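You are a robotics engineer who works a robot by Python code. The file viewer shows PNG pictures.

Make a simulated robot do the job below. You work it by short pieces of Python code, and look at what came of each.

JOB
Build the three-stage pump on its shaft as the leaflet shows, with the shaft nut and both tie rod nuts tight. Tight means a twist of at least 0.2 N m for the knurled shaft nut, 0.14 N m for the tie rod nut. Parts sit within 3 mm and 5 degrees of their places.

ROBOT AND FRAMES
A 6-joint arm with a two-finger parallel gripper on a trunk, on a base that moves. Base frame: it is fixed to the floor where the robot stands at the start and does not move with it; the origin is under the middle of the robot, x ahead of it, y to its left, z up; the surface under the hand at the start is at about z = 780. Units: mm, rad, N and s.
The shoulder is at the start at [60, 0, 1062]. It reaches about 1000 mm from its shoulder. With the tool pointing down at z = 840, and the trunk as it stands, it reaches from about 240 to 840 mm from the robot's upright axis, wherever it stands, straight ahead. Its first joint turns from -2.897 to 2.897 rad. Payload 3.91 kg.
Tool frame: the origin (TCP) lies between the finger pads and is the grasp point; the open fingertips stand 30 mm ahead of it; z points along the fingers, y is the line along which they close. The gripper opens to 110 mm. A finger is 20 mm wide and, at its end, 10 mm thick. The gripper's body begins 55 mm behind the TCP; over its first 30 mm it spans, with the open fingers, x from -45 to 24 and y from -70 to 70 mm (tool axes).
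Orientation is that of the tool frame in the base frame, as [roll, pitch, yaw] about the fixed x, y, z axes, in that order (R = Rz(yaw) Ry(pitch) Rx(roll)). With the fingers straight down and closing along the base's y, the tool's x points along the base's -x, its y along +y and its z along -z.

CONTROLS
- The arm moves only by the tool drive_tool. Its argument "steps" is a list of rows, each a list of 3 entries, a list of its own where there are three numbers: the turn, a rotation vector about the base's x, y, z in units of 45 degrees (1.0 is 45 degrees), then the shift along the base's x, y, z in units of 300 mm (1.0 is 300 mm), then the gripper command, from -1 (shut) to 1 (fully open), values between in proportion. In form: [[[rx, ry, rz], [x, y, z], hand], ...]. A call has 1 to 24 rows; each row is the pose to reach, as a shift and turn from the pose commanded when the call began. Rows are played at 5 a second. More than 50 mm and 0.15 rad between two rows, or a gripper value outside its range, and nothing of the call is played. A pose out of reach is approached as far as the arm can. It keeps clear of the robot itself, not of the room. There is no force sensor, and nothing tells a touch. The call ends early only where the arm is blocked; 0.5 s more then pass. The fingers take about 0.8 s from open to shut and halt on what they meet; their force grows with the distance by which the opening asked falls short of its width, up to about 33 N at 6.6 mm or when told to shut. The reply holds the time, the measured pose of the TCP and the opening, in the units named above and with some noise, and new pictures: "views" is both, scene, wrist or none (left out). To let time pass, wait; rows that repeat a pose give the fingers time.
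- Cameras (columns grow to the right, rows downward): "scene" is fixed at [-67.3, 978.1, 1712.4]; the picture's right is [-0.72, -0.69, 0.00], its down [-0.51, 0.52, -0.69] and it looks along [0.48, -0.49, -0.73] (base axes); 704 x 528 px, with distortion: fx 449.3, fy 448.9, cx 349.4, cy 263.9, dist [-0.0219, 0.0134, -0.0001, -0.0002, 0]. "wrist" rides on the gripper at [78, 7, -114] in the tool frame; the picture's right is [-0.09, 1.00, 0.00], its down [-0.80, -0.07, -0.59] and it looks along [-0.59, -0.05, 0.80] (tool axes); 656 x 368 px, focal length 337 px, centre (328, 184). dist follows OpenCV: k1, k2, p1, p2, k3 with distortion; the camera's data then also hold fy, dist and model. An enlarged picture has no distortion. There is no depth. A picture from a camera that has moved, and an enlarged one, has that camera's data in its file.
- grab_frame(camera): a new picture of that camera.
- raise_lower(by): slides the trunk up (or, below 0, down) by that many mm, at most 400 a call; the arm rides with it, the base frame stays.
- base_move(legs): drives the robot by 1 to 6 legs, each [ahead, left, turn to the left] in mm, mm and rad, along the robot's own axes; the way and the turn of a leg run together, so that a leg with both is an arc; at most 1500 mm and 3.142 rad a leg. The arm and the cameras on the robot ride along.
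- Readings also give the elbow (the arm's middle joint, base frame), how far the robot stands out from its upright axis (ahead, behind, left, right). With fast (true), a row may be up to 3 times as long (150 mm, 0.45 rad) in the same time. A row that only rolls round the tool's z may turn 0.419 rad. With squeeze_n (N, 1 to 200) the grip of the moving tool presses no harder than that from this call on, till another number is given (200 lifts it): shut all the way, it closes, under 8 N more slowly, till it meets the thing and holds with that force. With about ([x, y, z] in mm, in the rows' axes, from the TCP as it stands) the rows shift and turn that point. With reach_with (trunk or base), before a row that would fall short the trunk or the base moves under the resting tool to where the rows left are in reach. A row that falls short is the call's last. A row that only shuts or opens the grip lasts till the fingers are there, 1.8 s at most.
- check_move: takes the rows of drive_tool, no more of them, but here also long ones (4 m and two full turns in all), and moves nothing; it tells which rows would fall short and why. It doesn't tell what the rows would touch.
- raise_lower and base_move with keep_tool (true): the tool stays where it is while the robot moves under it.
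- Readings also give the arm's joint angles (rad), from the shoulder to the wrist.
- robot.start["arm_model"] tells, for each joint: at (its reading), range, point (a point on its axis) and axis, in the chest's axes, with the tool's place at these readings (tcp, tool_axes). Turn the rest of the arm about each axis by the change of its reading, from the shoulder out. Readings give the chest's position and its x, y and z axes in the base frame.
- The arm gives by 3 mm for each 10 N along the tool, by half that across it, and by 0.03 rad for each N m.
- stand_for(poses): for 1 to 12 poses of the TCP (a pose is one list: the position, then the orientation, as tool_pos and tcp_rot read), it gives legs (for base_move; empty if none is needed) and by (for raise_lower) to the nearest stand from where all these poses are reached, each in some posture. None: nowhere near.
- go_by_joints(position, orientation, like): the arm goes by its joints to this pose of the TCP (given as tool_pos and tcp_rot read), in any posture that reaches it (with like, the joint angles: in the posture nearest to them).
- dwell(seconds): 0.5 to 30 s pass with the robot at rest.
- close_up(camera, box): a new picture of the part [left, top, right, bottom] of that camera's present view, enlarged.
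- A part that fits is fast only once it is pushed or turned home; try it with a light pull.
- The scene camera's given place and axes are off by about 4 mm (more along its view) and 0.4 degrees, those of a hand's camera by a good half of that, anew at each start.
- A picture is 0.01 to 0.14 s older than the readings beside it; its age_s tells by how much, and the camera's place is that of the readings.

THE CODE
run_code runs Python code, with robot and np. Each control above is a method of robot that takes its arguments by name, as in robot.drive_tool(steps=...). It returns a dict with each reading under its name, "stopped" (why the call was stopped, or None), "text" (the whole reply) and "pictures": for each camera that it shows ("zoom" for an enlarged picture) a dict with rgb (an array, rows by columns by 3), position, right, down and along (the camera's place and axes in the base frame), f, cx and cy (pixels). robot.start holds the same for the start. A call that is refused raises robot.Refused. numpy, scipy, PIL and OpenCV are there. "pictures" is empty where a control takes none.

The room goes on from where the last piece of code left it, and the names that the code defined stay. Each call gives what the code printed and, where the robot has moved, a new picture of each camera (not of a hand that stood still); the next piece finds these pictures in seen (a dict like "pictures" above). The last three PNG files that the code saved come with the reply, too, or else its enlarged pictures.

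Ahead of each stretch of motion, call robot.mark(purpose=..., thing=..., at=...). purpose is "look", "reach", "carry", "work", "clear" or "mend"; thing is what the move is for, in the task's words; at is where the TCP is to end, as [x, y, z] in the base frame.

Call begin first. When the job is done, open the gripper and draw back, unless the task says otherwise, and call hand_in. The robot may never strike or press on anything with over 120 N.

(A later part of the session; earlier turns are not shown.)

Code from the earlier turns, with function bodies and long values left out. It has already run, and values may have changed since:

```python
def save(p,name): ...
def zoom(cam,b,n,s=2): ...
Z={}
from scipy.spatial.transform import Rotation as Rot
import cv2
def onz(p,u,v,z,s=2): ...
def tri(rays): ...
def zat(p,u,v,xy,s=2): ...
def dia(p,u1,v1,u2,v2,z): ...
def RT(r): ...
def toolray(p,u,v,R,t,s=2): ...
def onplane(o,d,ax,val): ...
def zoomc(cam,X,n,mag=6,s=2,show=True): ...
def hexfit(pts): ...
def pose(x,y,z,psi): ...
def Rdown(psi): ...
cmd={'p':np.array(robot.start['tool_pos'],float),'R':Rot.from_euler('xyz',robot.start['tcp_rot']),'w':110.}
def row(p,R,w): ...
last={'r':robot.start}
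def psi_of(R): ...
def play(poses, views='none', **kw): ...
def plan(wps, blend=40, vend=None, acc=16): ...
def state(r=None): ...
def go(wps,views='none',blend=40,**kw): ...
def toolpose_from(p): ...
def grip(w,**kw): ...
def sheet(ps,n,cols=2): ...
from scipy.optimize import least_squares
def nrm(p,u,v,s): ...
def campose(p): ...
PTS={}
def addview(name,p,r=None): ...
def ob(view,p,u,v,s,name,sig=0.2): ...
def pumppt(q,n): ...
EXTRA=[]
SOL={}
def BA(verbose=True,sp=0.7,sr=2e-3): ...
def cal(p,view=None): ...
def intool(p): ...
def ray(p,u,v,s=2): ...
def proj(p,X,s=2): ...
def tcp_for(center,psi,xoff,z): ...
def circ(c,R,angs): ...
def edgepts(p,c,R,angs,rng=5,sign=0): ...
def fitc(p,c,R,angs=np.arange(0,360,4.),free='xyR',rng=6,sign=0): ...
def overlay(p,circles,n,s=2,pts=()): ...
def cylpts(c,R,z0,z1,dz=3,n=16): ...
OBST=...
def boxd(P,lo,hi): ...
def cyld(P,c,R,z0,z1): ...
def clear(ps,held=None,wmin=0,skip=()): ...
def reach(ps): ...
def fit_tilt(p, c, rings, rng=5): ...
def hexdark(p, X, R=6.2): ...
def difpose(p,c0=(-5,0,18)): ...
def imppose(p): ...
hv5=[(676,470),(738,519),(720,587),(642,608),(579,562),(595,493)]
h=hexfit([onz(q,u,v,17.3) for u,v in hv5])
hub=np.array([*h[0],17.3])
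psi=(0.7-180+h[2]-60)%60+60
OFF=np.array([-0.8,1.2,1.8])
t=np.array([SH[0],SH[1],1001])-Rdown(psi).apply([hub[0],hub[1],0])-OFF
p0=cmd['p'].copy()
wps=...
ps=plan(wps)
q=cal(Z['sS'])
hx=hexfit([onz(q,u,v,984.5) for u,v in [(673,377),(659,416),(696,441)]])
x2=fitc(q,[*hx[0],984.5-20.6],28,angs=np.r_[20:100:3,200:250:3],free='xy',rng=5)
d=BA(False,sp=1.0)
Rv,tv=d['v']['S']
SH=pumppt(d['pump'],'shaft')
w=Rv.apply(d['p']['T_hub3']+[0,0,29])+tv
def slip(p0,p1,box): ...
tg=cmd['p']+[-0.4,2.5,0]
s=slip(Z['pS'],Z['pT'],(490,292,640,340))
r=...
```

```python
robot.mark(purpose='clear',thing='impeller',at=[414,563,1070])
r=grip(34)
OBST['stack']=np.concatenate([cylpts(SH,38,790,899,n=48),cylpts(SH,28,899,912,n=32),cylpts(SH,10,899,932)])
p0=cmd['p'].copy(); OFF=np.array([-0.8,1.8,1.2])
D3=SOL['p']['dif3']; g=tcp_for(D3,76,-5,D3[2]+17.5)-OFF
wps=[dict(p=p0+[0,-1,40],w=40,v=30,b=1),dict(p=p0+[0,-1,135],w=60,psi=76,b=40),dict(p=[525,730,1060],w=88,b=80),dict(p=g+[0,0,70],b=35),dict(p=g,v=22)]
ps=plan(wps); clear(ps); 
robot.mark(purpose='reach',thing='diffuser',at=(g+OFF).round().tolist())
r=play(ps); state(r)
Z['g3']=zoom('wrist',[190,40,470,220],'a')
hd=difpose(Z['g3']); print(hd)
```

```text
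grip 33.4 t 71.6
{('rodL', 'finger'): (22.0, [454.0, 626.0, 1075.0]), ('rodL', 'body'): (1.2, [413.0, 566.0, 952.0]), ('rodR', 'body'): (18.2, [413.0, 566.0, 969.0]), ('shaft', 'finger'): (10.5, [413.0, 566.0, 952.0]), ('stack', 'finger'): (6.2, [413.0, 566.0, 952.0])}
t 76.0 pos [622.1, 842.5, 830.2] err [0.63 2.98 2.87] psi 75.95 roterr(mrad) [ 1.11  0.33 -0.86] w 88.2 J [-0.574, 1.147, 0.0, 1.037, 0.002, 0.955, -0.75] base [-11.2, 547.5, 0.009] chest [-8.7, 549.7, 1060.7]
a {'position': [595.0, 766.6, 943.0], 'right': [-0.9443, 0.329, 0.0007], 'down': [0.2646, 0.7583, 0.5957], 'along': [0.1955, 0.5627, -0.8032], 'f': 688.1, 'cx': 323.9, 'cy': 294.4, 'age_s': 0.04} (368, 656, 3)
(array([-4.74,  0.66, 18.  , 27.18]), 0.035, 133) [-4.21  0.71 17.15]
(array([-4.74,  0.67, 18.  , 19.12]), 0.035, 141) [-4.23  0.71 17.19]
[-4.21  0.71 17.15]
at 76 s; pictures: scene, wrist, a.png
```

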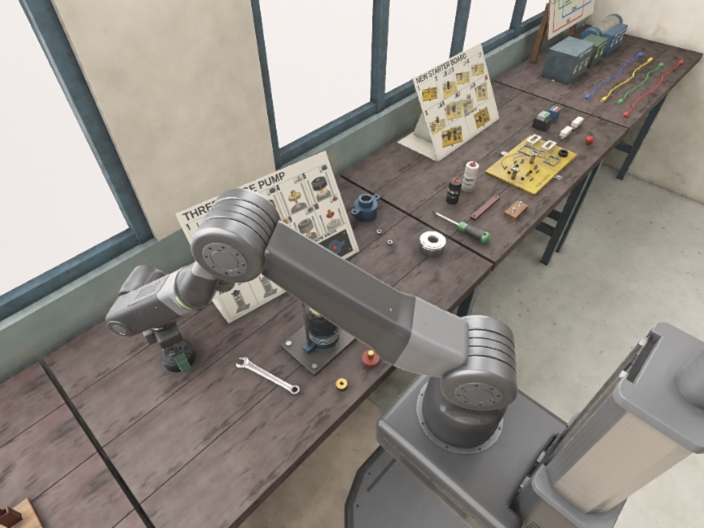

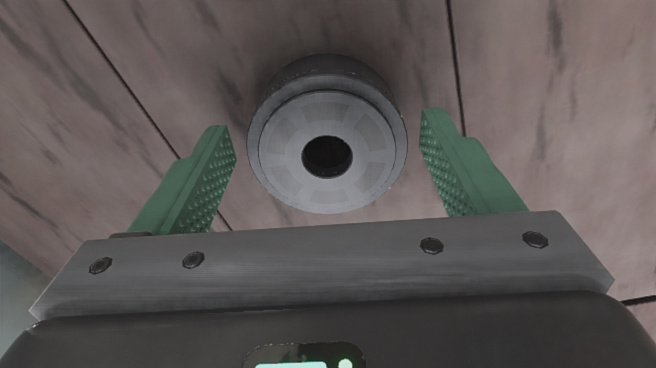

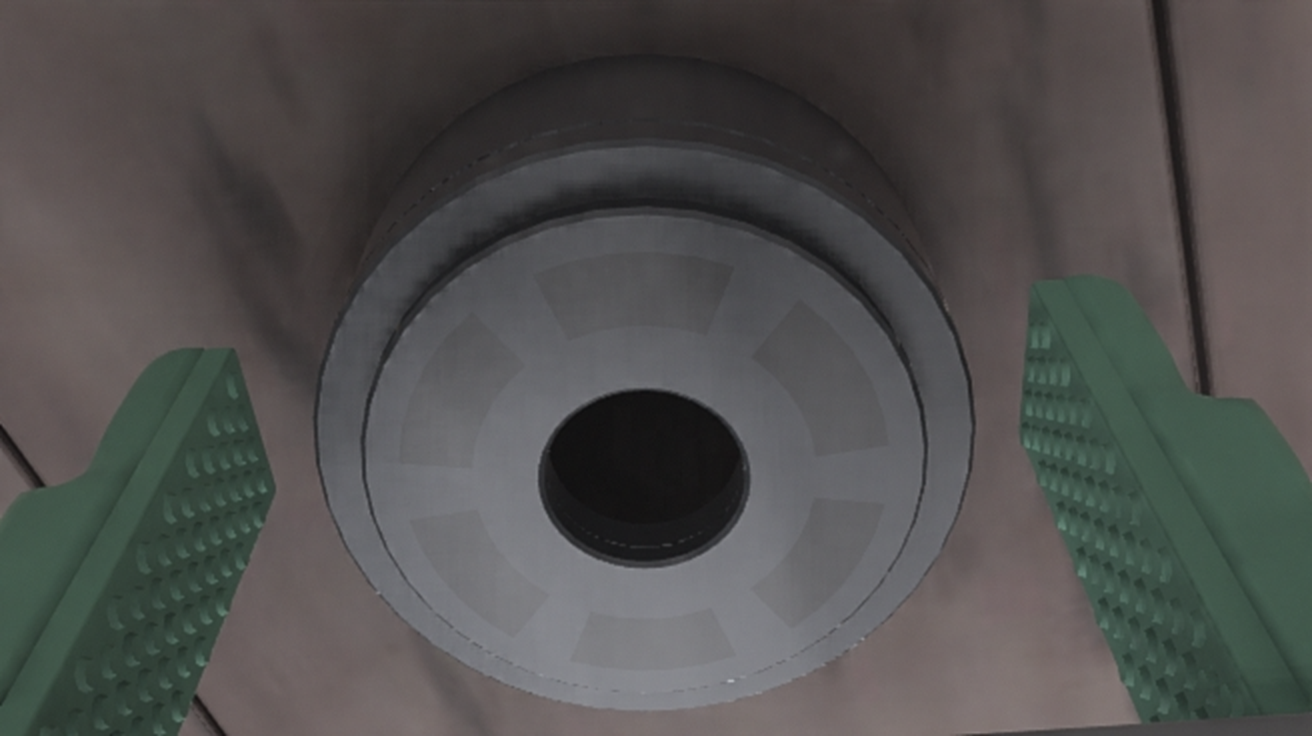

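```python
r=grip(0)
Z['g3b']=zoom('wrist',[190,40,470,220],'a'); hd=difpose(Z['g3b']); print(hd)
if 70<r['grip_width']<77:
    OFF=np.array([-0.6,0.2,1.2])
    t=np.array([SH[0],SH[1],970])-Rdown(76).apply([hd[0],hd[1],0])-OFF; p0=cmd['p'].copy()
    wps=[dict(p=p0+[0,0,70],v=35,b=35),dict(p=[505,705,1112],b=70),dict(p=[t[0],t[1],1112],b=28),dict(p=t,v=30)]
    ps=plan(wps); clear(ps,held=(hd,37.2,17,51),wmin=73,skip=('shaft','stack'))
    robot.mark(purpose='carry',thing='diffuser',at=[round(t[0]),round(t[1]),948])
    r=play(ps); state(r)
    Z['pV']=zoom('wrist',[190,40,500,220],'a'); Z['sV']=zoomc('scene',[414,568,940],'b',mag=8)
```

```text
grip 71.8 t 77.3
a {'position': [595.1, 768.6, 944.5], 'right': [-0.9445, 0.3285, 0.0022], 'down': [0.2658, 0.7605, 0.5925], 'along': [0.1929, 0.5602, -0.8056], 'f': 688.1, 'cx': 323.9, 'cy': 294.4, 'age_s': 0.044} (368, 656, 3)
(array([-4.62, -0.08, 18.  , 27.2 ]), 0.031, 132) [-4.02 -0.01 17.02]
(array([-4.61, -0.07, 18.  , 19.15]), 0.028, 141) [-3.99 -0.   17.  ]
[-4.02 -0.01 17.02]
{('rodL', 'body'): (3.7, [414.0, 564.0, 970.0]), ('rodL', 'held'): (8.6, [414.0, 564.0, 1075.0]), ('rodR', 'body'): (15.6, [414.0, 564.0, 970.0]), ('rodR', 'held'): (8.8, [414.0, 564.0, 970.0])}
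t 81.4 pos [413.8, 563.9, 971.6] err [-0.36  0.52  2.8 ] psi 75.78 roterr(mrad) [-0.34  2.76 -3.86] w 71.8 J [-0.222, 0.454, 0.0, 1.918, -0.002, 0.771, -1.1] base [-11.2, 547.5, 0.009] chest [-10.6, 547.9, 1063.5]
a {'position': [387.6, 490.8, 1086.5], 'right': [-0.9445, 0.3286, 0.0003], 'down': [0.2653, 0.7618, 0.591], 'along': [0.1941, 0.5582, -0.8067], 'f': 688.1, 'cx': 293.2, 'cy': 294.4, 'age_s': 0.041} (368, 656, 3)
at 81 s; pictures: scene, wrist, a.png, b.png
```

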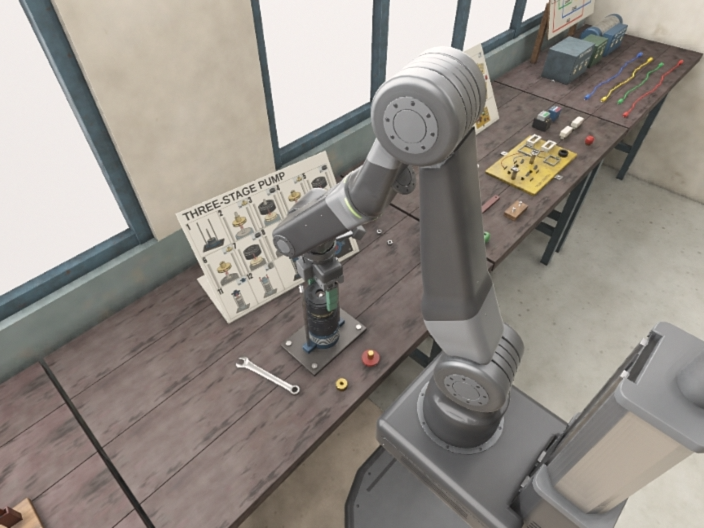

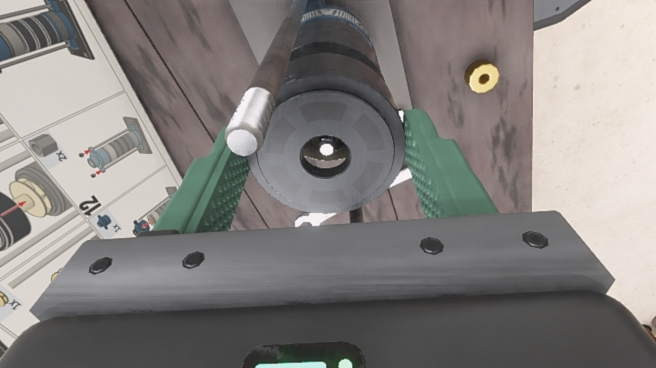

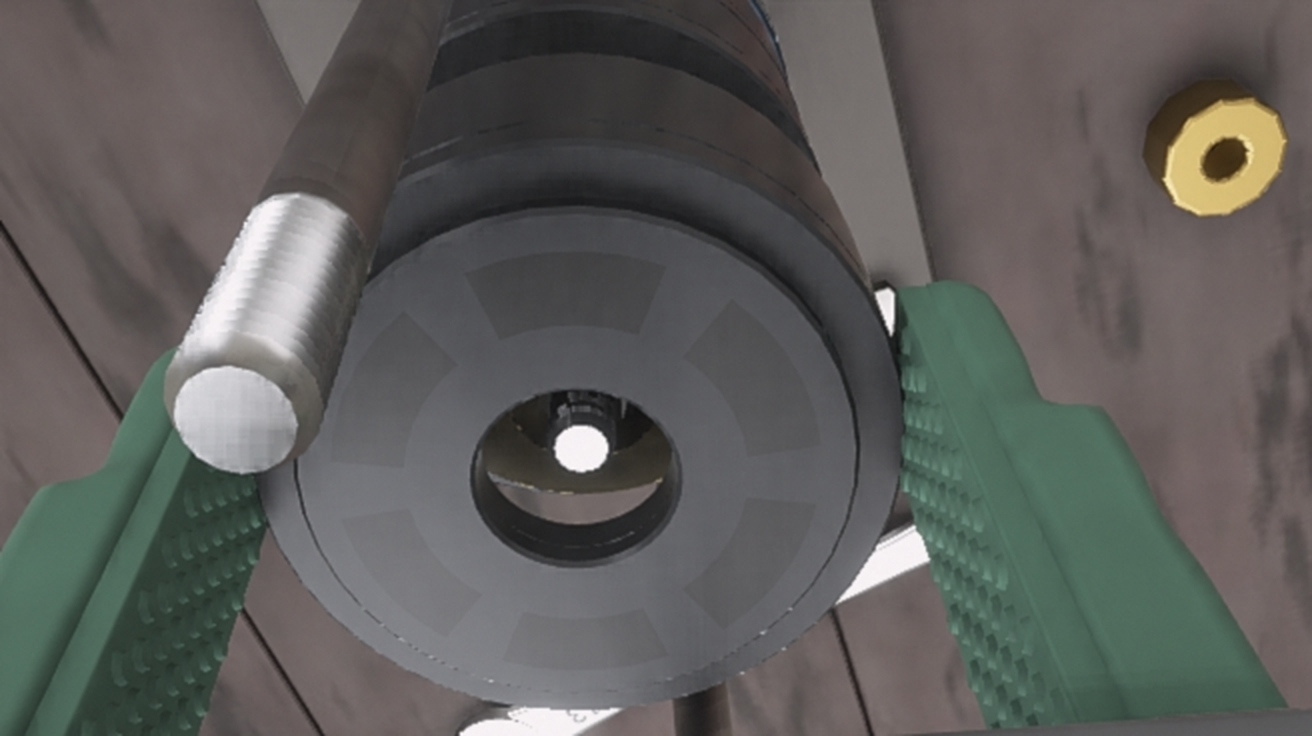

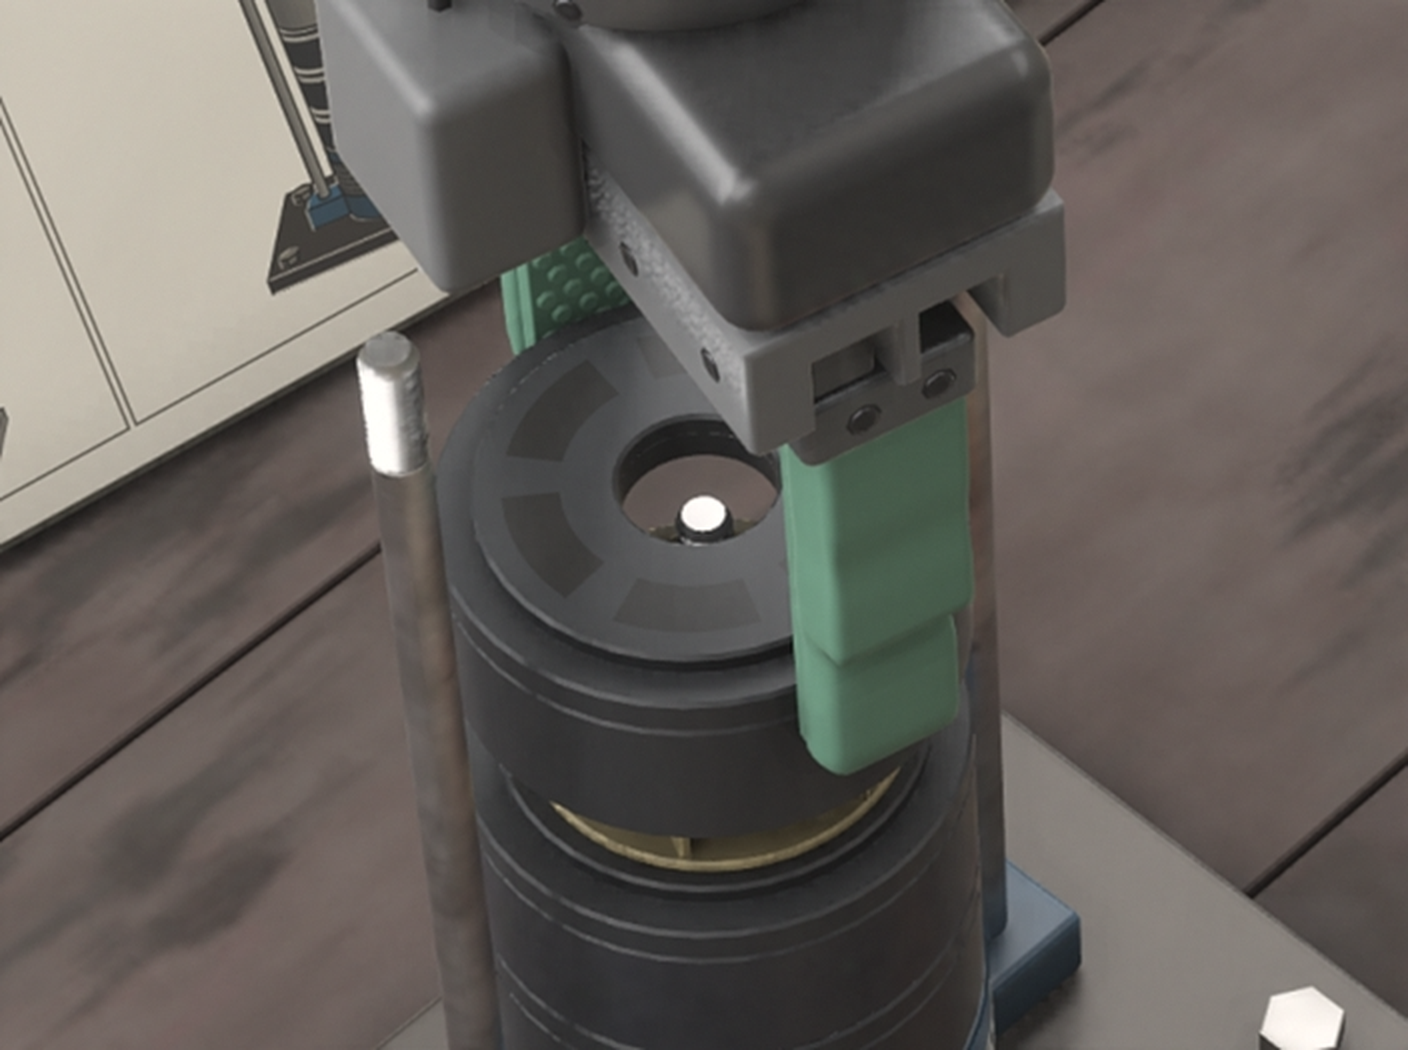

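```python
hd=difpose(Z['pV'],hd); print(hd)
addview('V',Z['pV']); PTS['T_d3']=hd.copy()
EXTRA.append(lambda d,h=hd.copy():(d['p']['T_d3']-h)/.25)
ob('V',Z['pV'],235,419,2,'P_rodR',.12);ob('V',Z['pV'],581,448,2,'P_shaft',.12);ob('V',Z['pV'],1225,158,2,'snut',.5)
q=cal(Z['sV']); c=onz(q,698,478,954.5); x=fitc(q,c,27,angs=np.r_[-30:170:2.],free='xy',rng=3,sign=1);x2=fitc(q,c,19,angs=np.r_[-30:170:2.],free='xy',rng=3,sign=-1); print(c,x,x2)
ob('V',Z['sV'],*proj(q,(x[0][:3]+x2[0][:3])/2)[0],2,'T_d3',.15)
d=BA(False,sp=1.0); Rv,tv=d['v']['V']; SH=pumppt(d['pump'],'shaft'); w=Rv.apply(d['p']['T_d3'])+tv; print(d['p']['T_d3'],tv,w,SH,'dx',SH-w,(Rv*cmd['R'].inv()).as_rotvec()*1000,'OFF',tv-cmd['p'])
dx=(SH+[0.2,0,0]-w)[:2]
if np.linalg.norm(dx)<2.5:
    tg=cmd['p']+[dx[0]*.8,dx[1]*.8,0]; dz=931.5-w[2]
    r=go([dict(p=tg+[0,0,-3],v=6,b=2),dict(p=tg+[0,0,dz-0.3],v=7)])
    Z['pW']=zoom('wrist',[190,40,500,220],'a'); Z['sW']=zoomc('scene',[414,568,920],'b',mag=9)
    print(difpose(Z['pW'],hd)); A=np.r_[-30:200:2.]
    print(fit_tilt(cal(Z['sW']),[414.7,567.5,931.5],[(0,19,A,-1),(0,27,A,1)],rng=5))
```

```text
(array([-4.03, -0.  , 17.02, 27.  ]), 0.029, 133) [-4.03 -0.   17.03]
(array([-4.03, -0.01, 17.02, 19.01]), 0.024, 136) [-4.01 -0.   16.99]
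[-4.03 -0.   17.03]
[414.53 567.91 954.5 ] (array([414.65, 567.83, 954.5 ,  27.  ]), 0.044, 76) (array([414.69, 567.85, 954.5 ,  19.  ]), 0.045, 78)
[-4.07  0.03 17.06] [414.05 563.56 971.18] [414.99 567.48 954.11] [414.48 567.45 946.91] dx [-0.52 -0.03 -7.21] [-2.23  1.51 -3.97] OFF [-0.11  0.18  2.38]
4 rows
t 82.7 pos [412.6, 565.6, 948.8] err [-1.31  2.24  2.91] psi 75.89 roterr(mrad) [-1.31  3.   -1.86] w 71.8 J [-0.223, 0.504, 0.0, 1.937, -0.002, 0.7, -1.098] base [-11.2, 547.5, 0.009] chest [-10.6, 547.9, 1063.5]
a {'position': [388.0, 490.8, 1062.9], 'right': [-0.9447, 0.3277, 0.0008], 'down': [0.2643, 0.7605, 0.5931], 'along': [0.1938, 0.5606, -0.8051], 'f': 688.1, 'cx': 293.2, 'cy': 294.4, 'age_s': 0.045} (368, 656, 3)
(array([-4.02, -0.02, 17.03, 27.01]), 0.03, 132) [-3.99 -0.02 16.98]
(array([-4.02, -0.01, 17.03, 19.01]), 0.028, 135) [-3.96 -0.   16.93]
[-3.99 -0.02 16.98]
(array([414.66, 568.16]), 'tilt deg', array([-0.07,  0.13]), array([18.99, 26.96]), 0.032, 157)
at 83 s; pictures: scene, wrist, a.png, b.png
```

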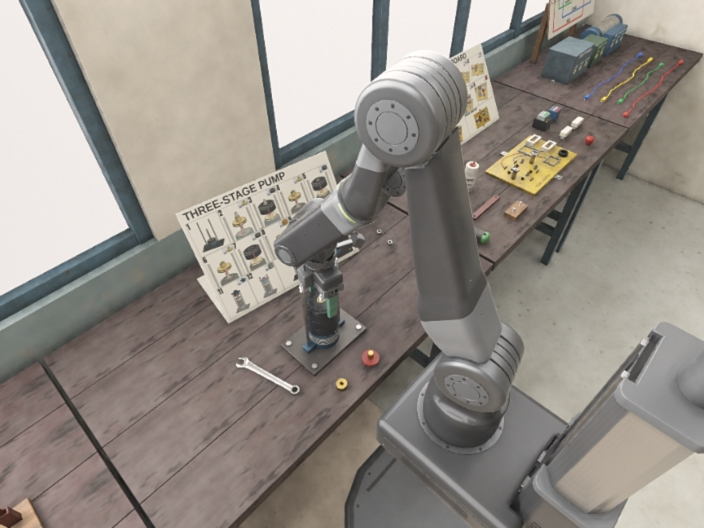

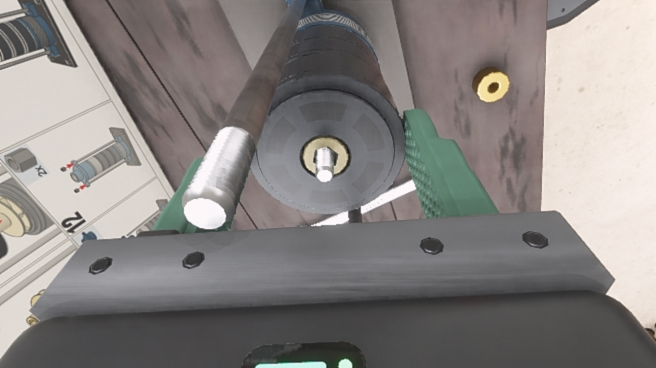

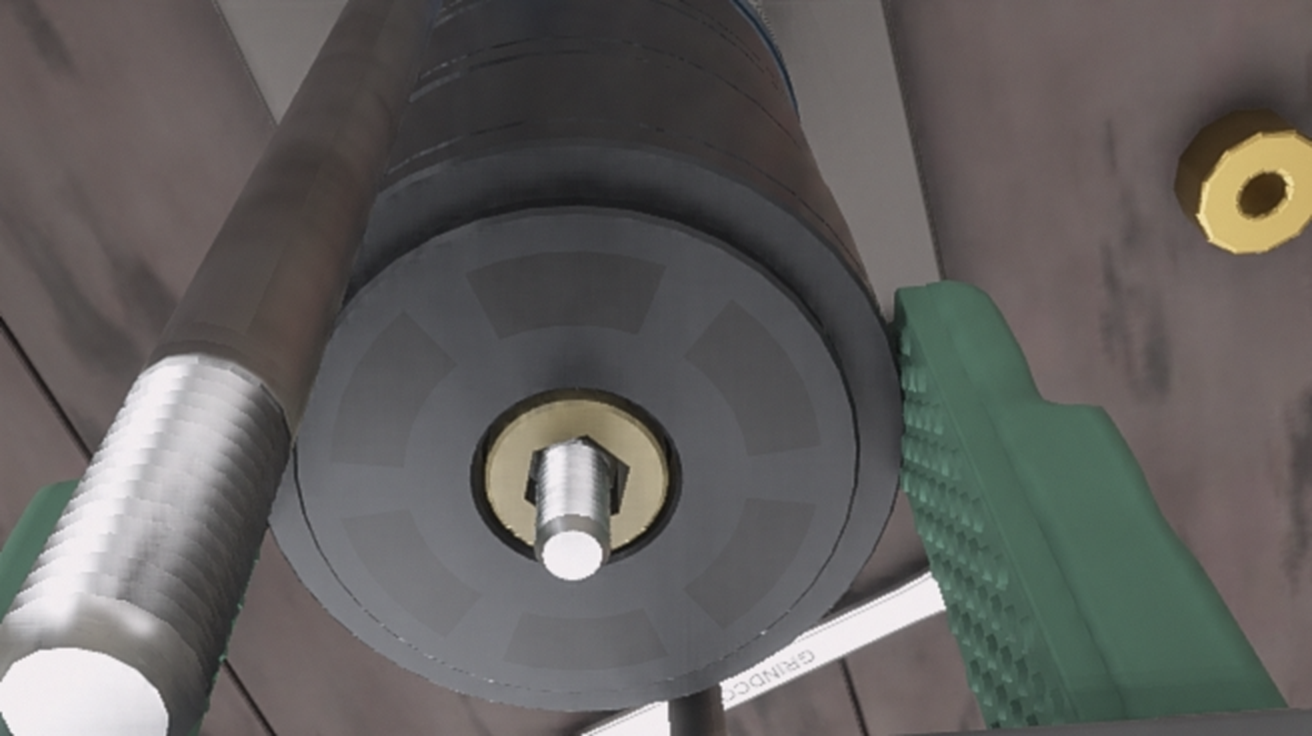

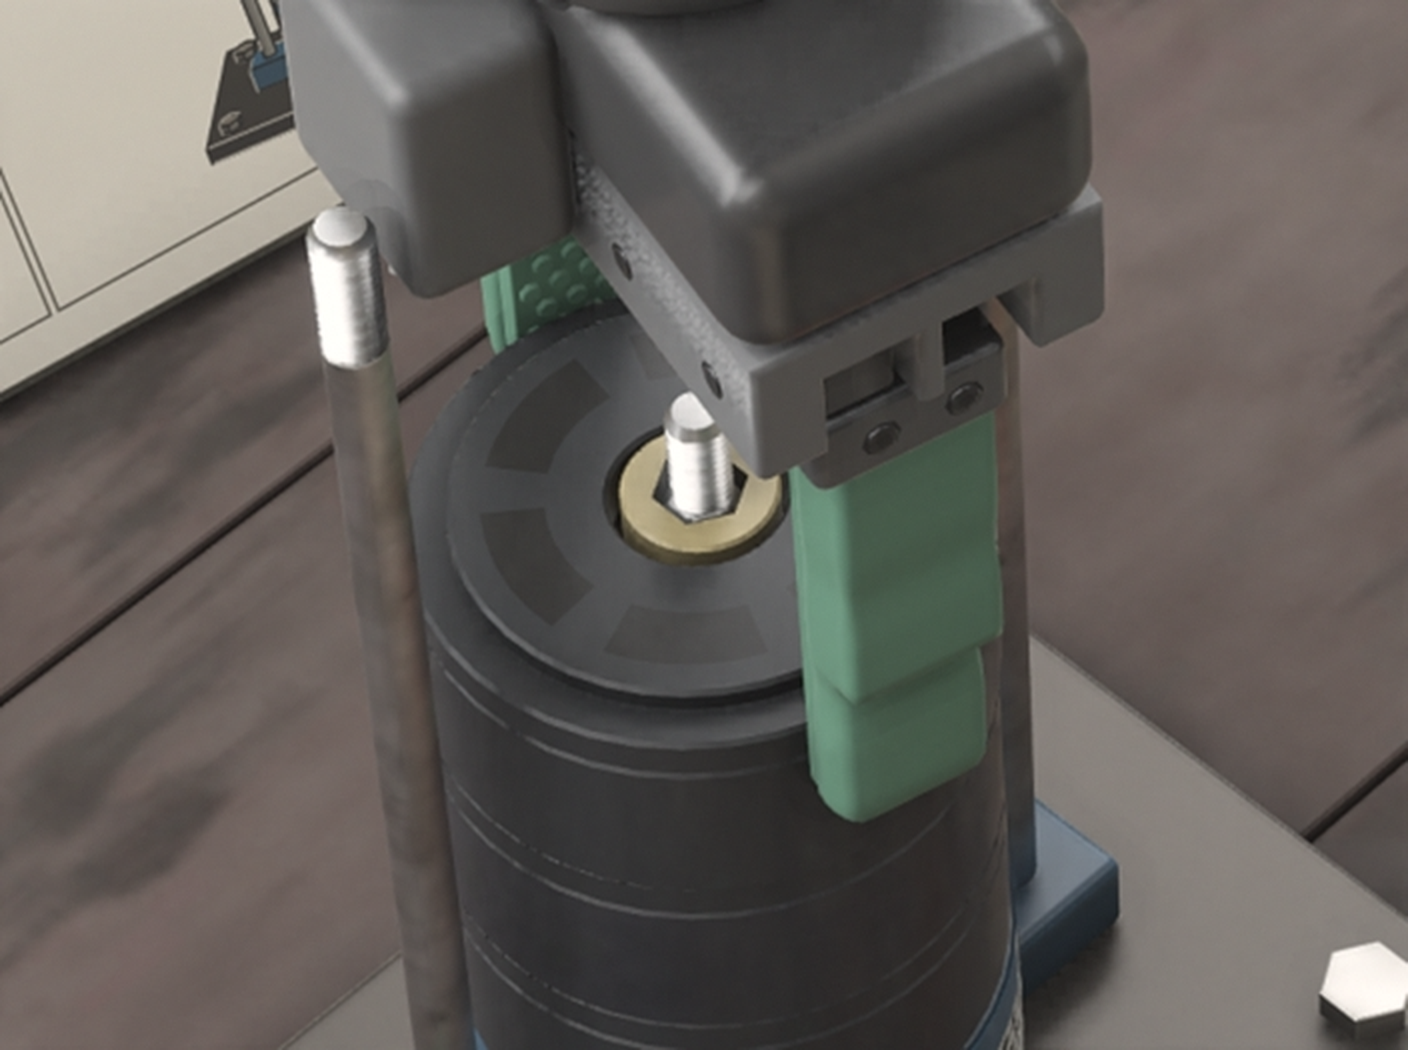

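```python
def tr(p,view,u,v,s=2):
    o,dd=ray(cal(p),u,v,s); R,t=SOL['v'][view]; return R.inv().apply(o-t),R.inv().apply(dd)
print('box corner',tri([tr(Z['sV'],'V',445,293),tr(Z['sD'],'D',585,207),tr(Z['handB'],'B',712,511),tr(Z['sE'],'E',622,419)]))
print('rail corner',tri([tr(Z['sV'],'V',755,452),tr(Z['sD'],'D',957,249),tr(Z['handB'],'B',900,530),tr(Z['sE'],'E',891,448)]))
def polyfit(pts,n):
    z=np.array([complex(*p[:2]) for p in pts]); best=None
    for sg in (1,-1):
        A=np.stack([np.ones(len(z)),np.exp(1j*sg*2*np.pi/n*np.arange(len(z)))],1); x=np.linalg.lstsq(A,z,rcond=None)[0]; e=np.abs(A@x-z).max()
        if best is None or e<best[0]: best=(e,x)
    e,x=best; return np.array([x[0].real,x[0].imag]),round(abs(x[1]),2),round(np.degrees(np.angle(x[1]))%(360/n),1),round(e,2)
print('snut',polyfit([onz(cal(Z['snC'],'C'),u-656,v-368,792.8,1) for u,v in [(954,440),(996,435),(1030,450),(1052,487),(1050,529),(1029,568),(992,590),(950,596),(914,580),(892,545),(894,501),(916,463)]],12),SOL['p']['snut'])
AM=robot.start['arm_model']
def FK(q,chest=np.array([-10.5,548.5,1062.])):
    R=np.eye(3);t=np.zeros(3);pts=[]
    for i in range(7):
        a=np.array(AM['axis'][i]); p=np.array(AM['point'][i]); pts.append(R@p+t+chest)
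        if np.linalg.norm(a)>0:
            Ri=Rot.from_rotvec(a/np.linalg.norm(a)*(q[i]-AM['at'][i])).as_matrix(); t=t+R@(p-Ri@p); R=R@Ri
    return R@np.array(AM['tcp'])+t+chest,R@np.array(AM['tool_axes']).T,pts
def IKd(p,chest=np.array([-10.5,548.5,1062.])):
    f=lambda x:FK([x[0],x[1],0,x[2],0,np.pi-x[1]-x[2],0],chest)[0]-p
    x=least_squares(f,[-.2,.6,1.9]).x; return np.round([x[0],x[1],x[2],np.pi-x[1]-x[2]],3).tolist()
print(FK(last['r']['joint angles'])[0],last['r']['tool_pos'])
for n,p in [('snut',[292,631,815]),('pop',[291,535,825]),('imp1',[293,410,827])]: print(n,IKd(np.array(p)),IKd(np.array(p),np.array([-10.5,548.5,962.])))
```

```text
box corner (array([-43.95,  15.04, -60.26]), [0.24, 0.12, 0.47, 0.41])
rail corner (array([-22.66,  55.27, -56.06]), [0.28, 0.51, 0.18, 0.16])
snut (array([291.53, 630.81]), np.float64(12.71), np.float64(29.2), np.float64(0.63)) [291.92 630.91 793.64]
[412.46 564.59 947.64] [412.6, 565.6, 948.8]
snut [-0.582, 0.848, 2.27, 0.024] [-0.582, 0.452, 2.258, 0.432]
pop [-0.214, 0.815, 2.313, 0.014] [-0.214, 0.396, 2.289, 0.456]
imp1 [0.284, 0.798, 2.205, 0.139] [0.284, 0.441, 2.182, 0.518]
at 83 s; pictures: none, as the robot has not moved
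```

```python
print('chest front',onz(cal(Z['leg']),780,70,880),onz(cal(Z['leg']),780,70,860))
robot.mark(purpose='clear',thing='diffuser',at=[414,563,1030])
r=grip(86)
OBST['stack']=cylpts(SH,38,790,929,n=48)
p0=cmd['p'].copy(); OFF=np.array([-1.2,1.5,2.2]); SN=np.array([291.7,630.85,793.5])
wps=[dict(p=p0+[0,-1.5,35],v=25,b=1),dict(p=p0+[0,-1.5,85],w=60,v=36,b=22),dict(p=[335,572,1030],psi=88,w=46,b=40),dict(p=np.array([SN[0],SN[1],955])-OFF,psi=104.2,w=42)]
ps=plan(wps); clear(ps)
robot.mark(purpose='reach',thing='shaft nut',at=[292,631,814])
r=play(ps); state(r)
r=robot.raise_lower(by=-100); last['r']=r; cmd['p']=cmd['p']+[0,0,-100]; state(r)
Z['snW']=zoomc('wrist',SN,'a',mag=4); Z['sX']=zoomc('scene',[414,568,920],'b',mag=9)
```

```text
chest front [160.39 124.68 880.  ] [165.86 104.25 860.  ]
grip 86.1 t 84.0
{('rodL', 'body'): (2.6, [413.0, 565.0, 951.0]), ('rodR', 'body'): (15.8, [413.0, 564.0, 966.0]), ('stack', 'finger'): (3.9, [413.0, 565.0, 951.0])}
t 87.0 pos [291.6, 631.3, 955.2] err [-1.3   1.95  2.4 ] psi 104.08 roterr(mrad) [-4.02 -0.4  -2.04] w 42.2 J [-0.585, 0.319, 0.0, 2.227, -0.005, 0.597, -1.227] base [-11.2, 547.5, 0.009] chest [-11.1, 548.1, 1063.5]
t 88.8 pos [291.3, 632.3, 854.9] err [-1.6   2.95  2.1 ] psi 104.08 roterr(mrad) [-4.02 -0.4  -2.04] w 42.2 J [-0.586, 0.323, 0.0, 2.227, -0.003, 0.592, -1.227] base [-11.2, 547.5, 0.009] chest [-11.6, 549.7, 962.5]
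at 89 s; pictures: scene, wrist, a.png, b.png
```

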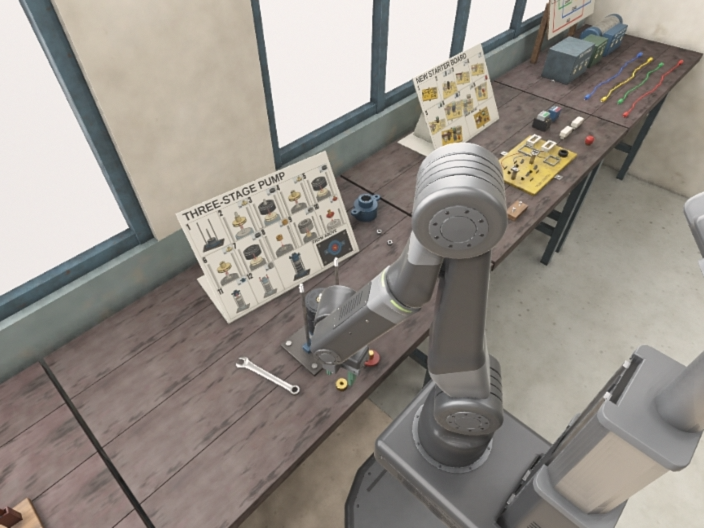

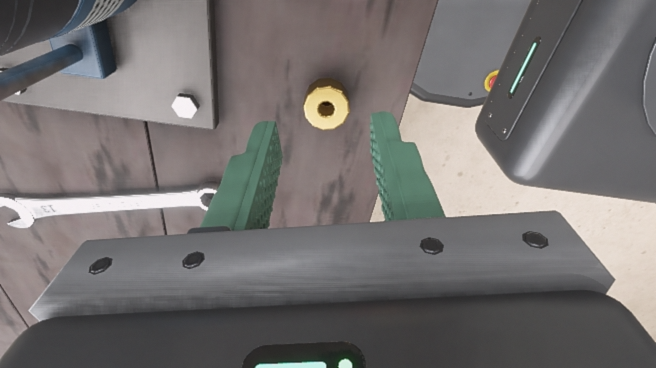

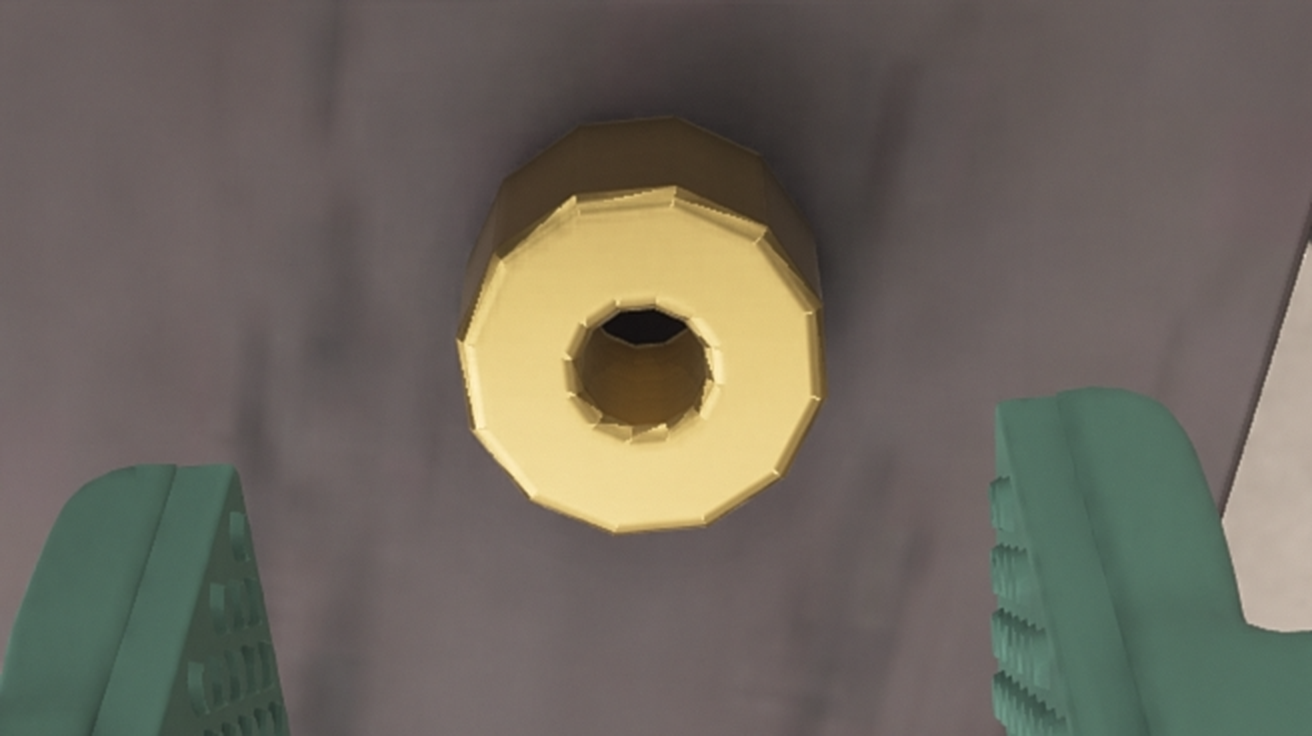

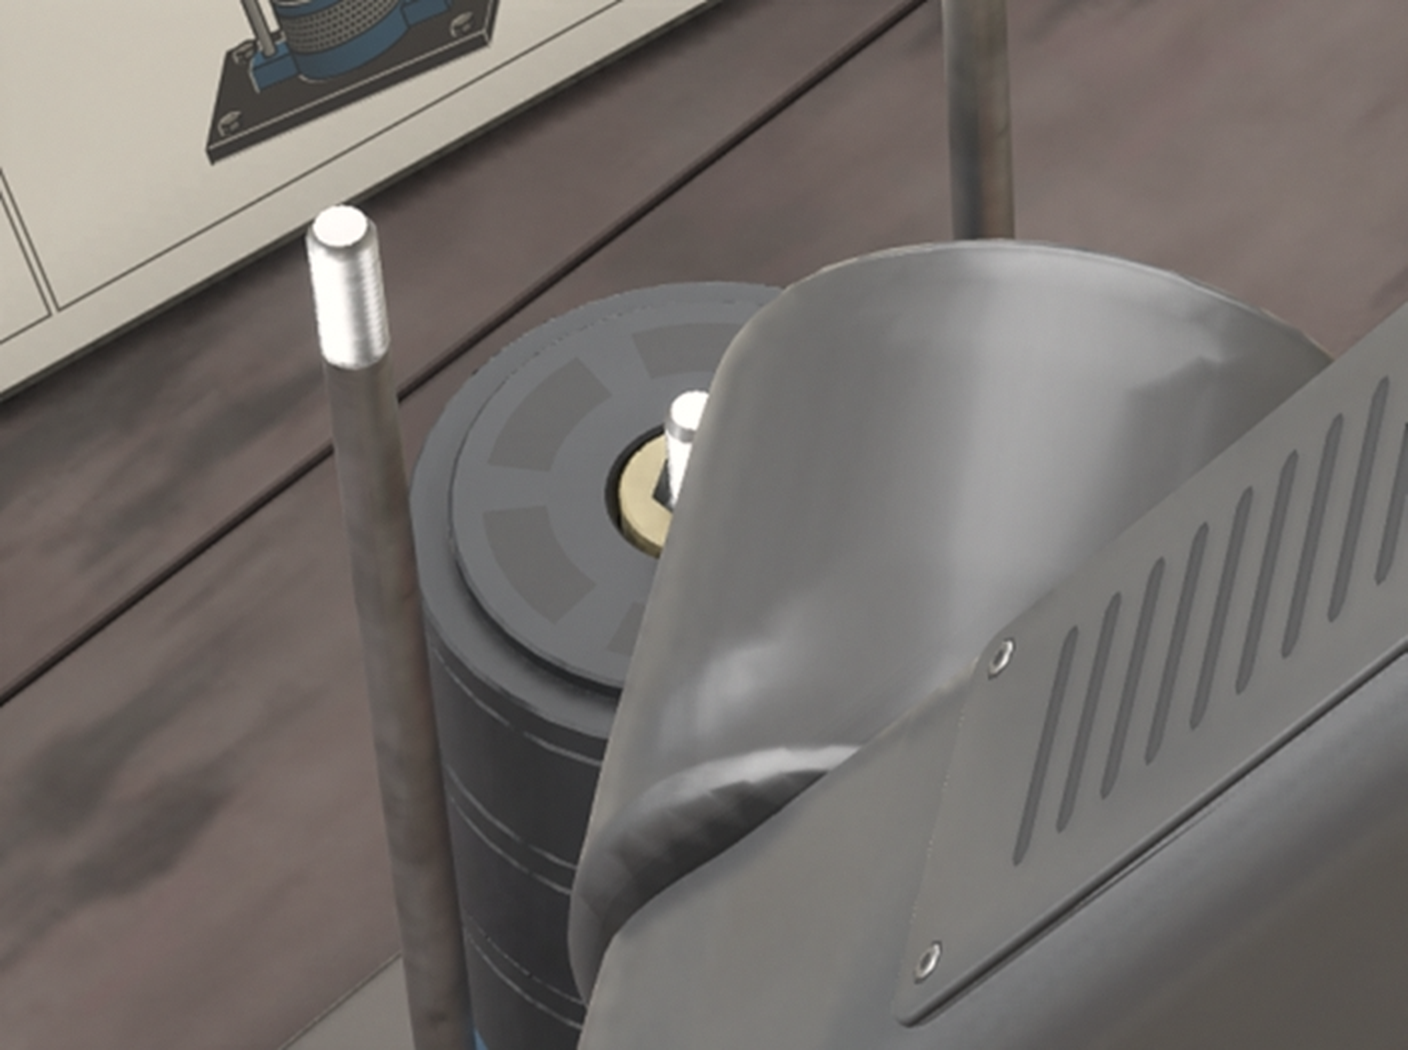

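```python
Z['snW2']=zoom('wrist',[130,50,370,185],'a')
Z['snS']=zoomc('scene',SN,'b',mag=24)
top=[(580,208),(674,202),(757,240),(807,313),(812,397),(775,470),(703,519),(617,524),(536,494),(482,428),(469,343),(503,262)]
bot=[(501,180),(578,125),(674,116),(761,154)]
q=cal(Z['snW'])
for z in (792.5,793.5,794.5): print(z,polyfit([onz(q,u,v,z) for u,v in top],12),polyfit([onz(q,u,v,z-15) for u,v in bot],12),polyfit([onz(intool(Z['snW']),u,v,855-z) for u,v in top],12))
print(toolpose_from(Z['snW'])[1])
```

```text
a {'position': [304.5, 554.5, 969.4], 'right': [-0.9873, -0.1591, 0.0007], 'down': [-0.128, 0.7965, 0.591], 'along': [-0.0945, 0.5833, -0.8067], 'f': 917.5, 'cx': 540.6, 'cy': 365.3, 'age_s': 0.052} (368, 656, 3)
792.5 (array([292.06, 631.34]), np.float64(12.12), np.float64(29.6), np.float64(0.21)) (array([291.96, 631.75]), np.float64(13.28), np.float64(29.8), np.float64(0.05)) (array([-0.7 ,  0.57]), np.float64(12.13), np.float64(14.5), np.float64(0.22))
793.5 (array([292.12, 630.9 ]), np.float64(12.05), np.float64(29.6), np.float64(0.21)) (array([292.02, 631.35]), np.float64(13.21), np.float64(29.8), np.float64(0.05)) (array([-0.25,  0.61]), np.float64(12.06), np.float64(14.5), np.float64(0.22))
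794.5 (array([292.19, 630.46]), np.float64(11.98), np.float64(29.6), np.float64(0.2)) (array([292.08, 630.94]), np.float64(13.14), np.float64(29.8), np.float64(0.05)) (array([0.19, 0.66]), np.float64(12.0), np.float64(14.5), np.float64(0.21))
[292.76 631.06 854.93]
at 89 s; pictures: a.png, b.png
```

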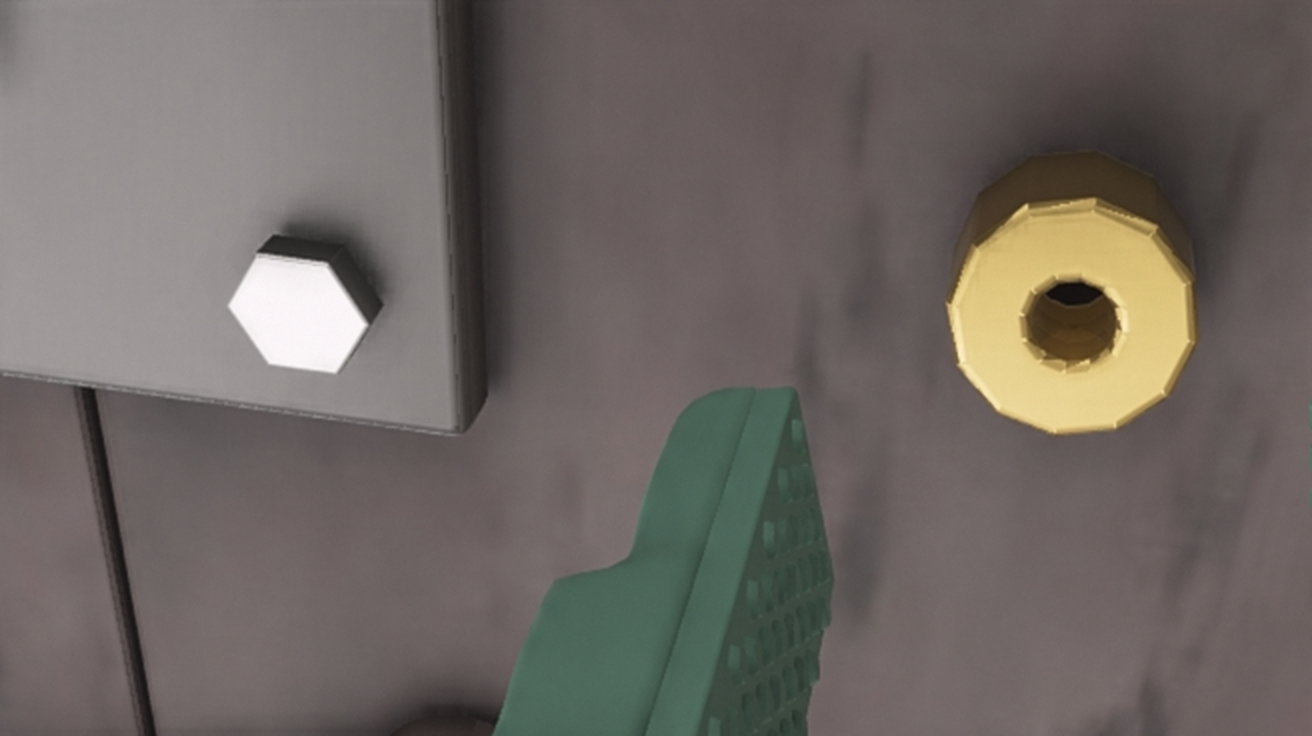

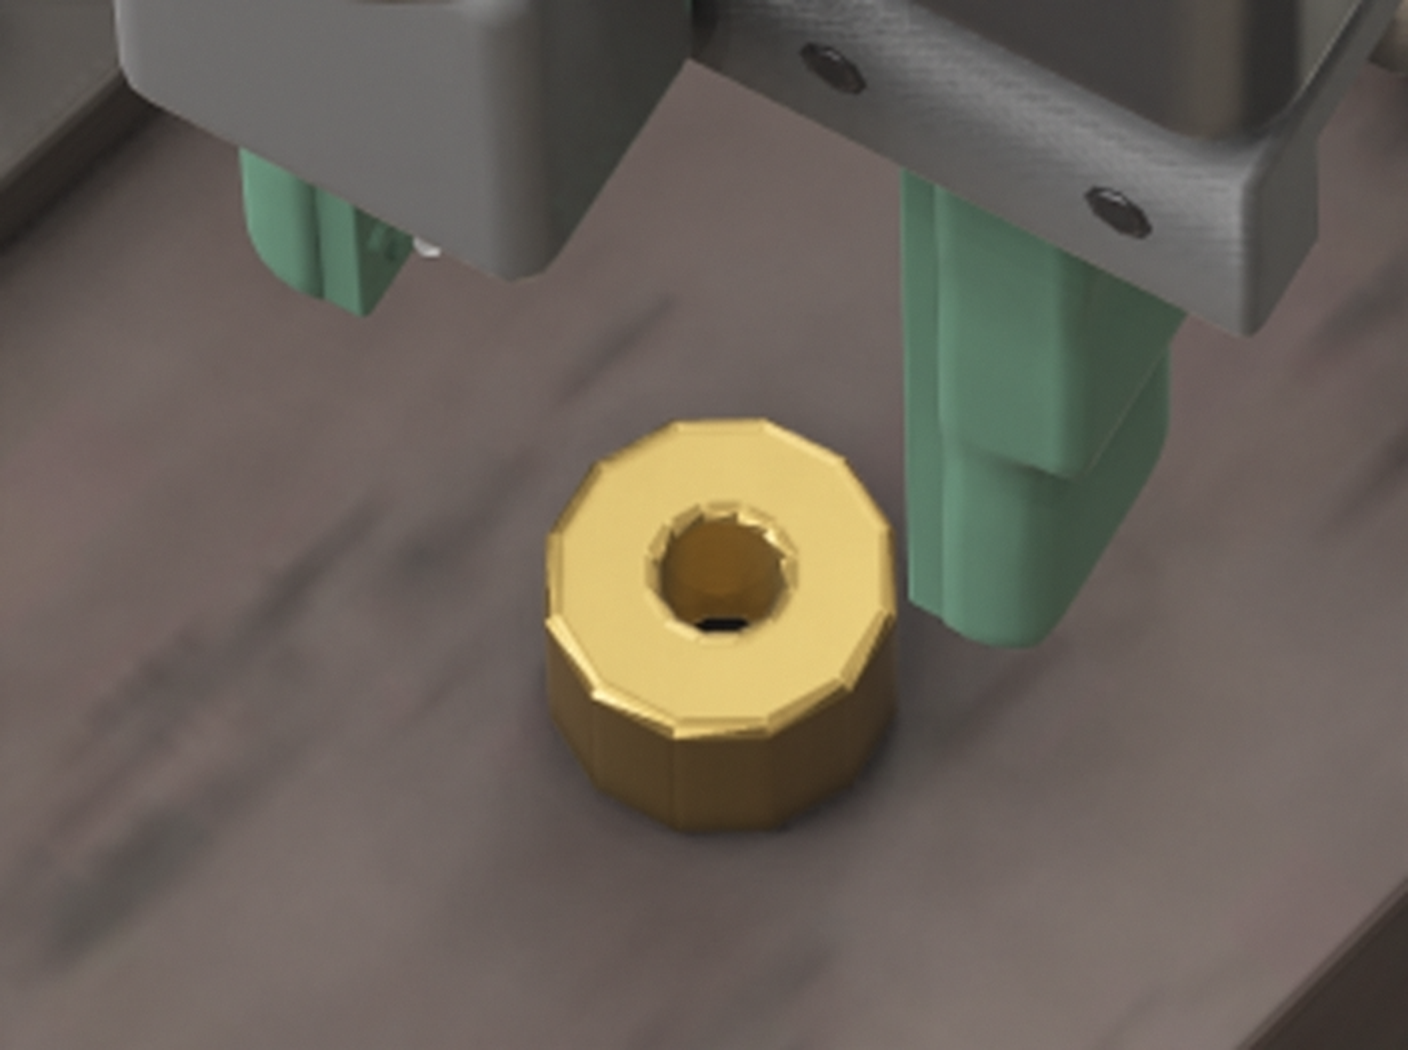

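```python
addview('X',Z['snW2']); ob('X',Z['snW2'],298.5,313,2,'P_B4',.12); ob('X',Z['snW2'],1073,322,2,'snut',.12); ob(None,Z['snS'],721,571,2,'snut',.12)
d=BA(False,sp=1.0); Rv,tv=d['v']['X']; SN=d['p']['snut']; print(SN,tv,Rv.inv().apply(SN-tv),'OFF',tv-cmd['p'])
dx=SN-tv; tg=cmd['p']+[dx[0],dx[1]+0.15,dx[2]+20]
ps=plan([dict(p=tg,w=34,v=18)]); ps+=[(tg,cmd['R'],30),(tg,cmd['R'],0)]
r=play(ps); state(r)
Z['snH']=zoom('wrist',[245,100,405,190],'a')
```

```text
[292.03 630.75 793.85] [292.61 631.26 854.58] [ 0.15  0.62 60.73] OFF [-0.29  1.91  1.78]
t 90.6 pos [291.5, 631.3, 813.7] err [-0.83  2.31  1.63] psi 104.20 roterr(mrad) [ 1.85 -3.24 -0.04] w 24.4 J [-0.586, 0.471, 0.0, 2.267, -0.003, 0.4, -1.225] base [-11.2, 547.5, 0.009] chest [-11.5, 549.8, 962.5]
a {'position': [302.2, 553.9, 927.7], 'right': [-0.9875, -0.1578, -0.0042], 'down': [-0.1293, 0.7936, 0.5946], 'along': [-0.0904, 0.5877, -0.8041], 'f': 1376.3, 'cx': 340.3, 'cy': 343.5, 'age_s': 0.054} (368, 656, 3)
at 91 s; pictures: scene, wrist, a.png
```

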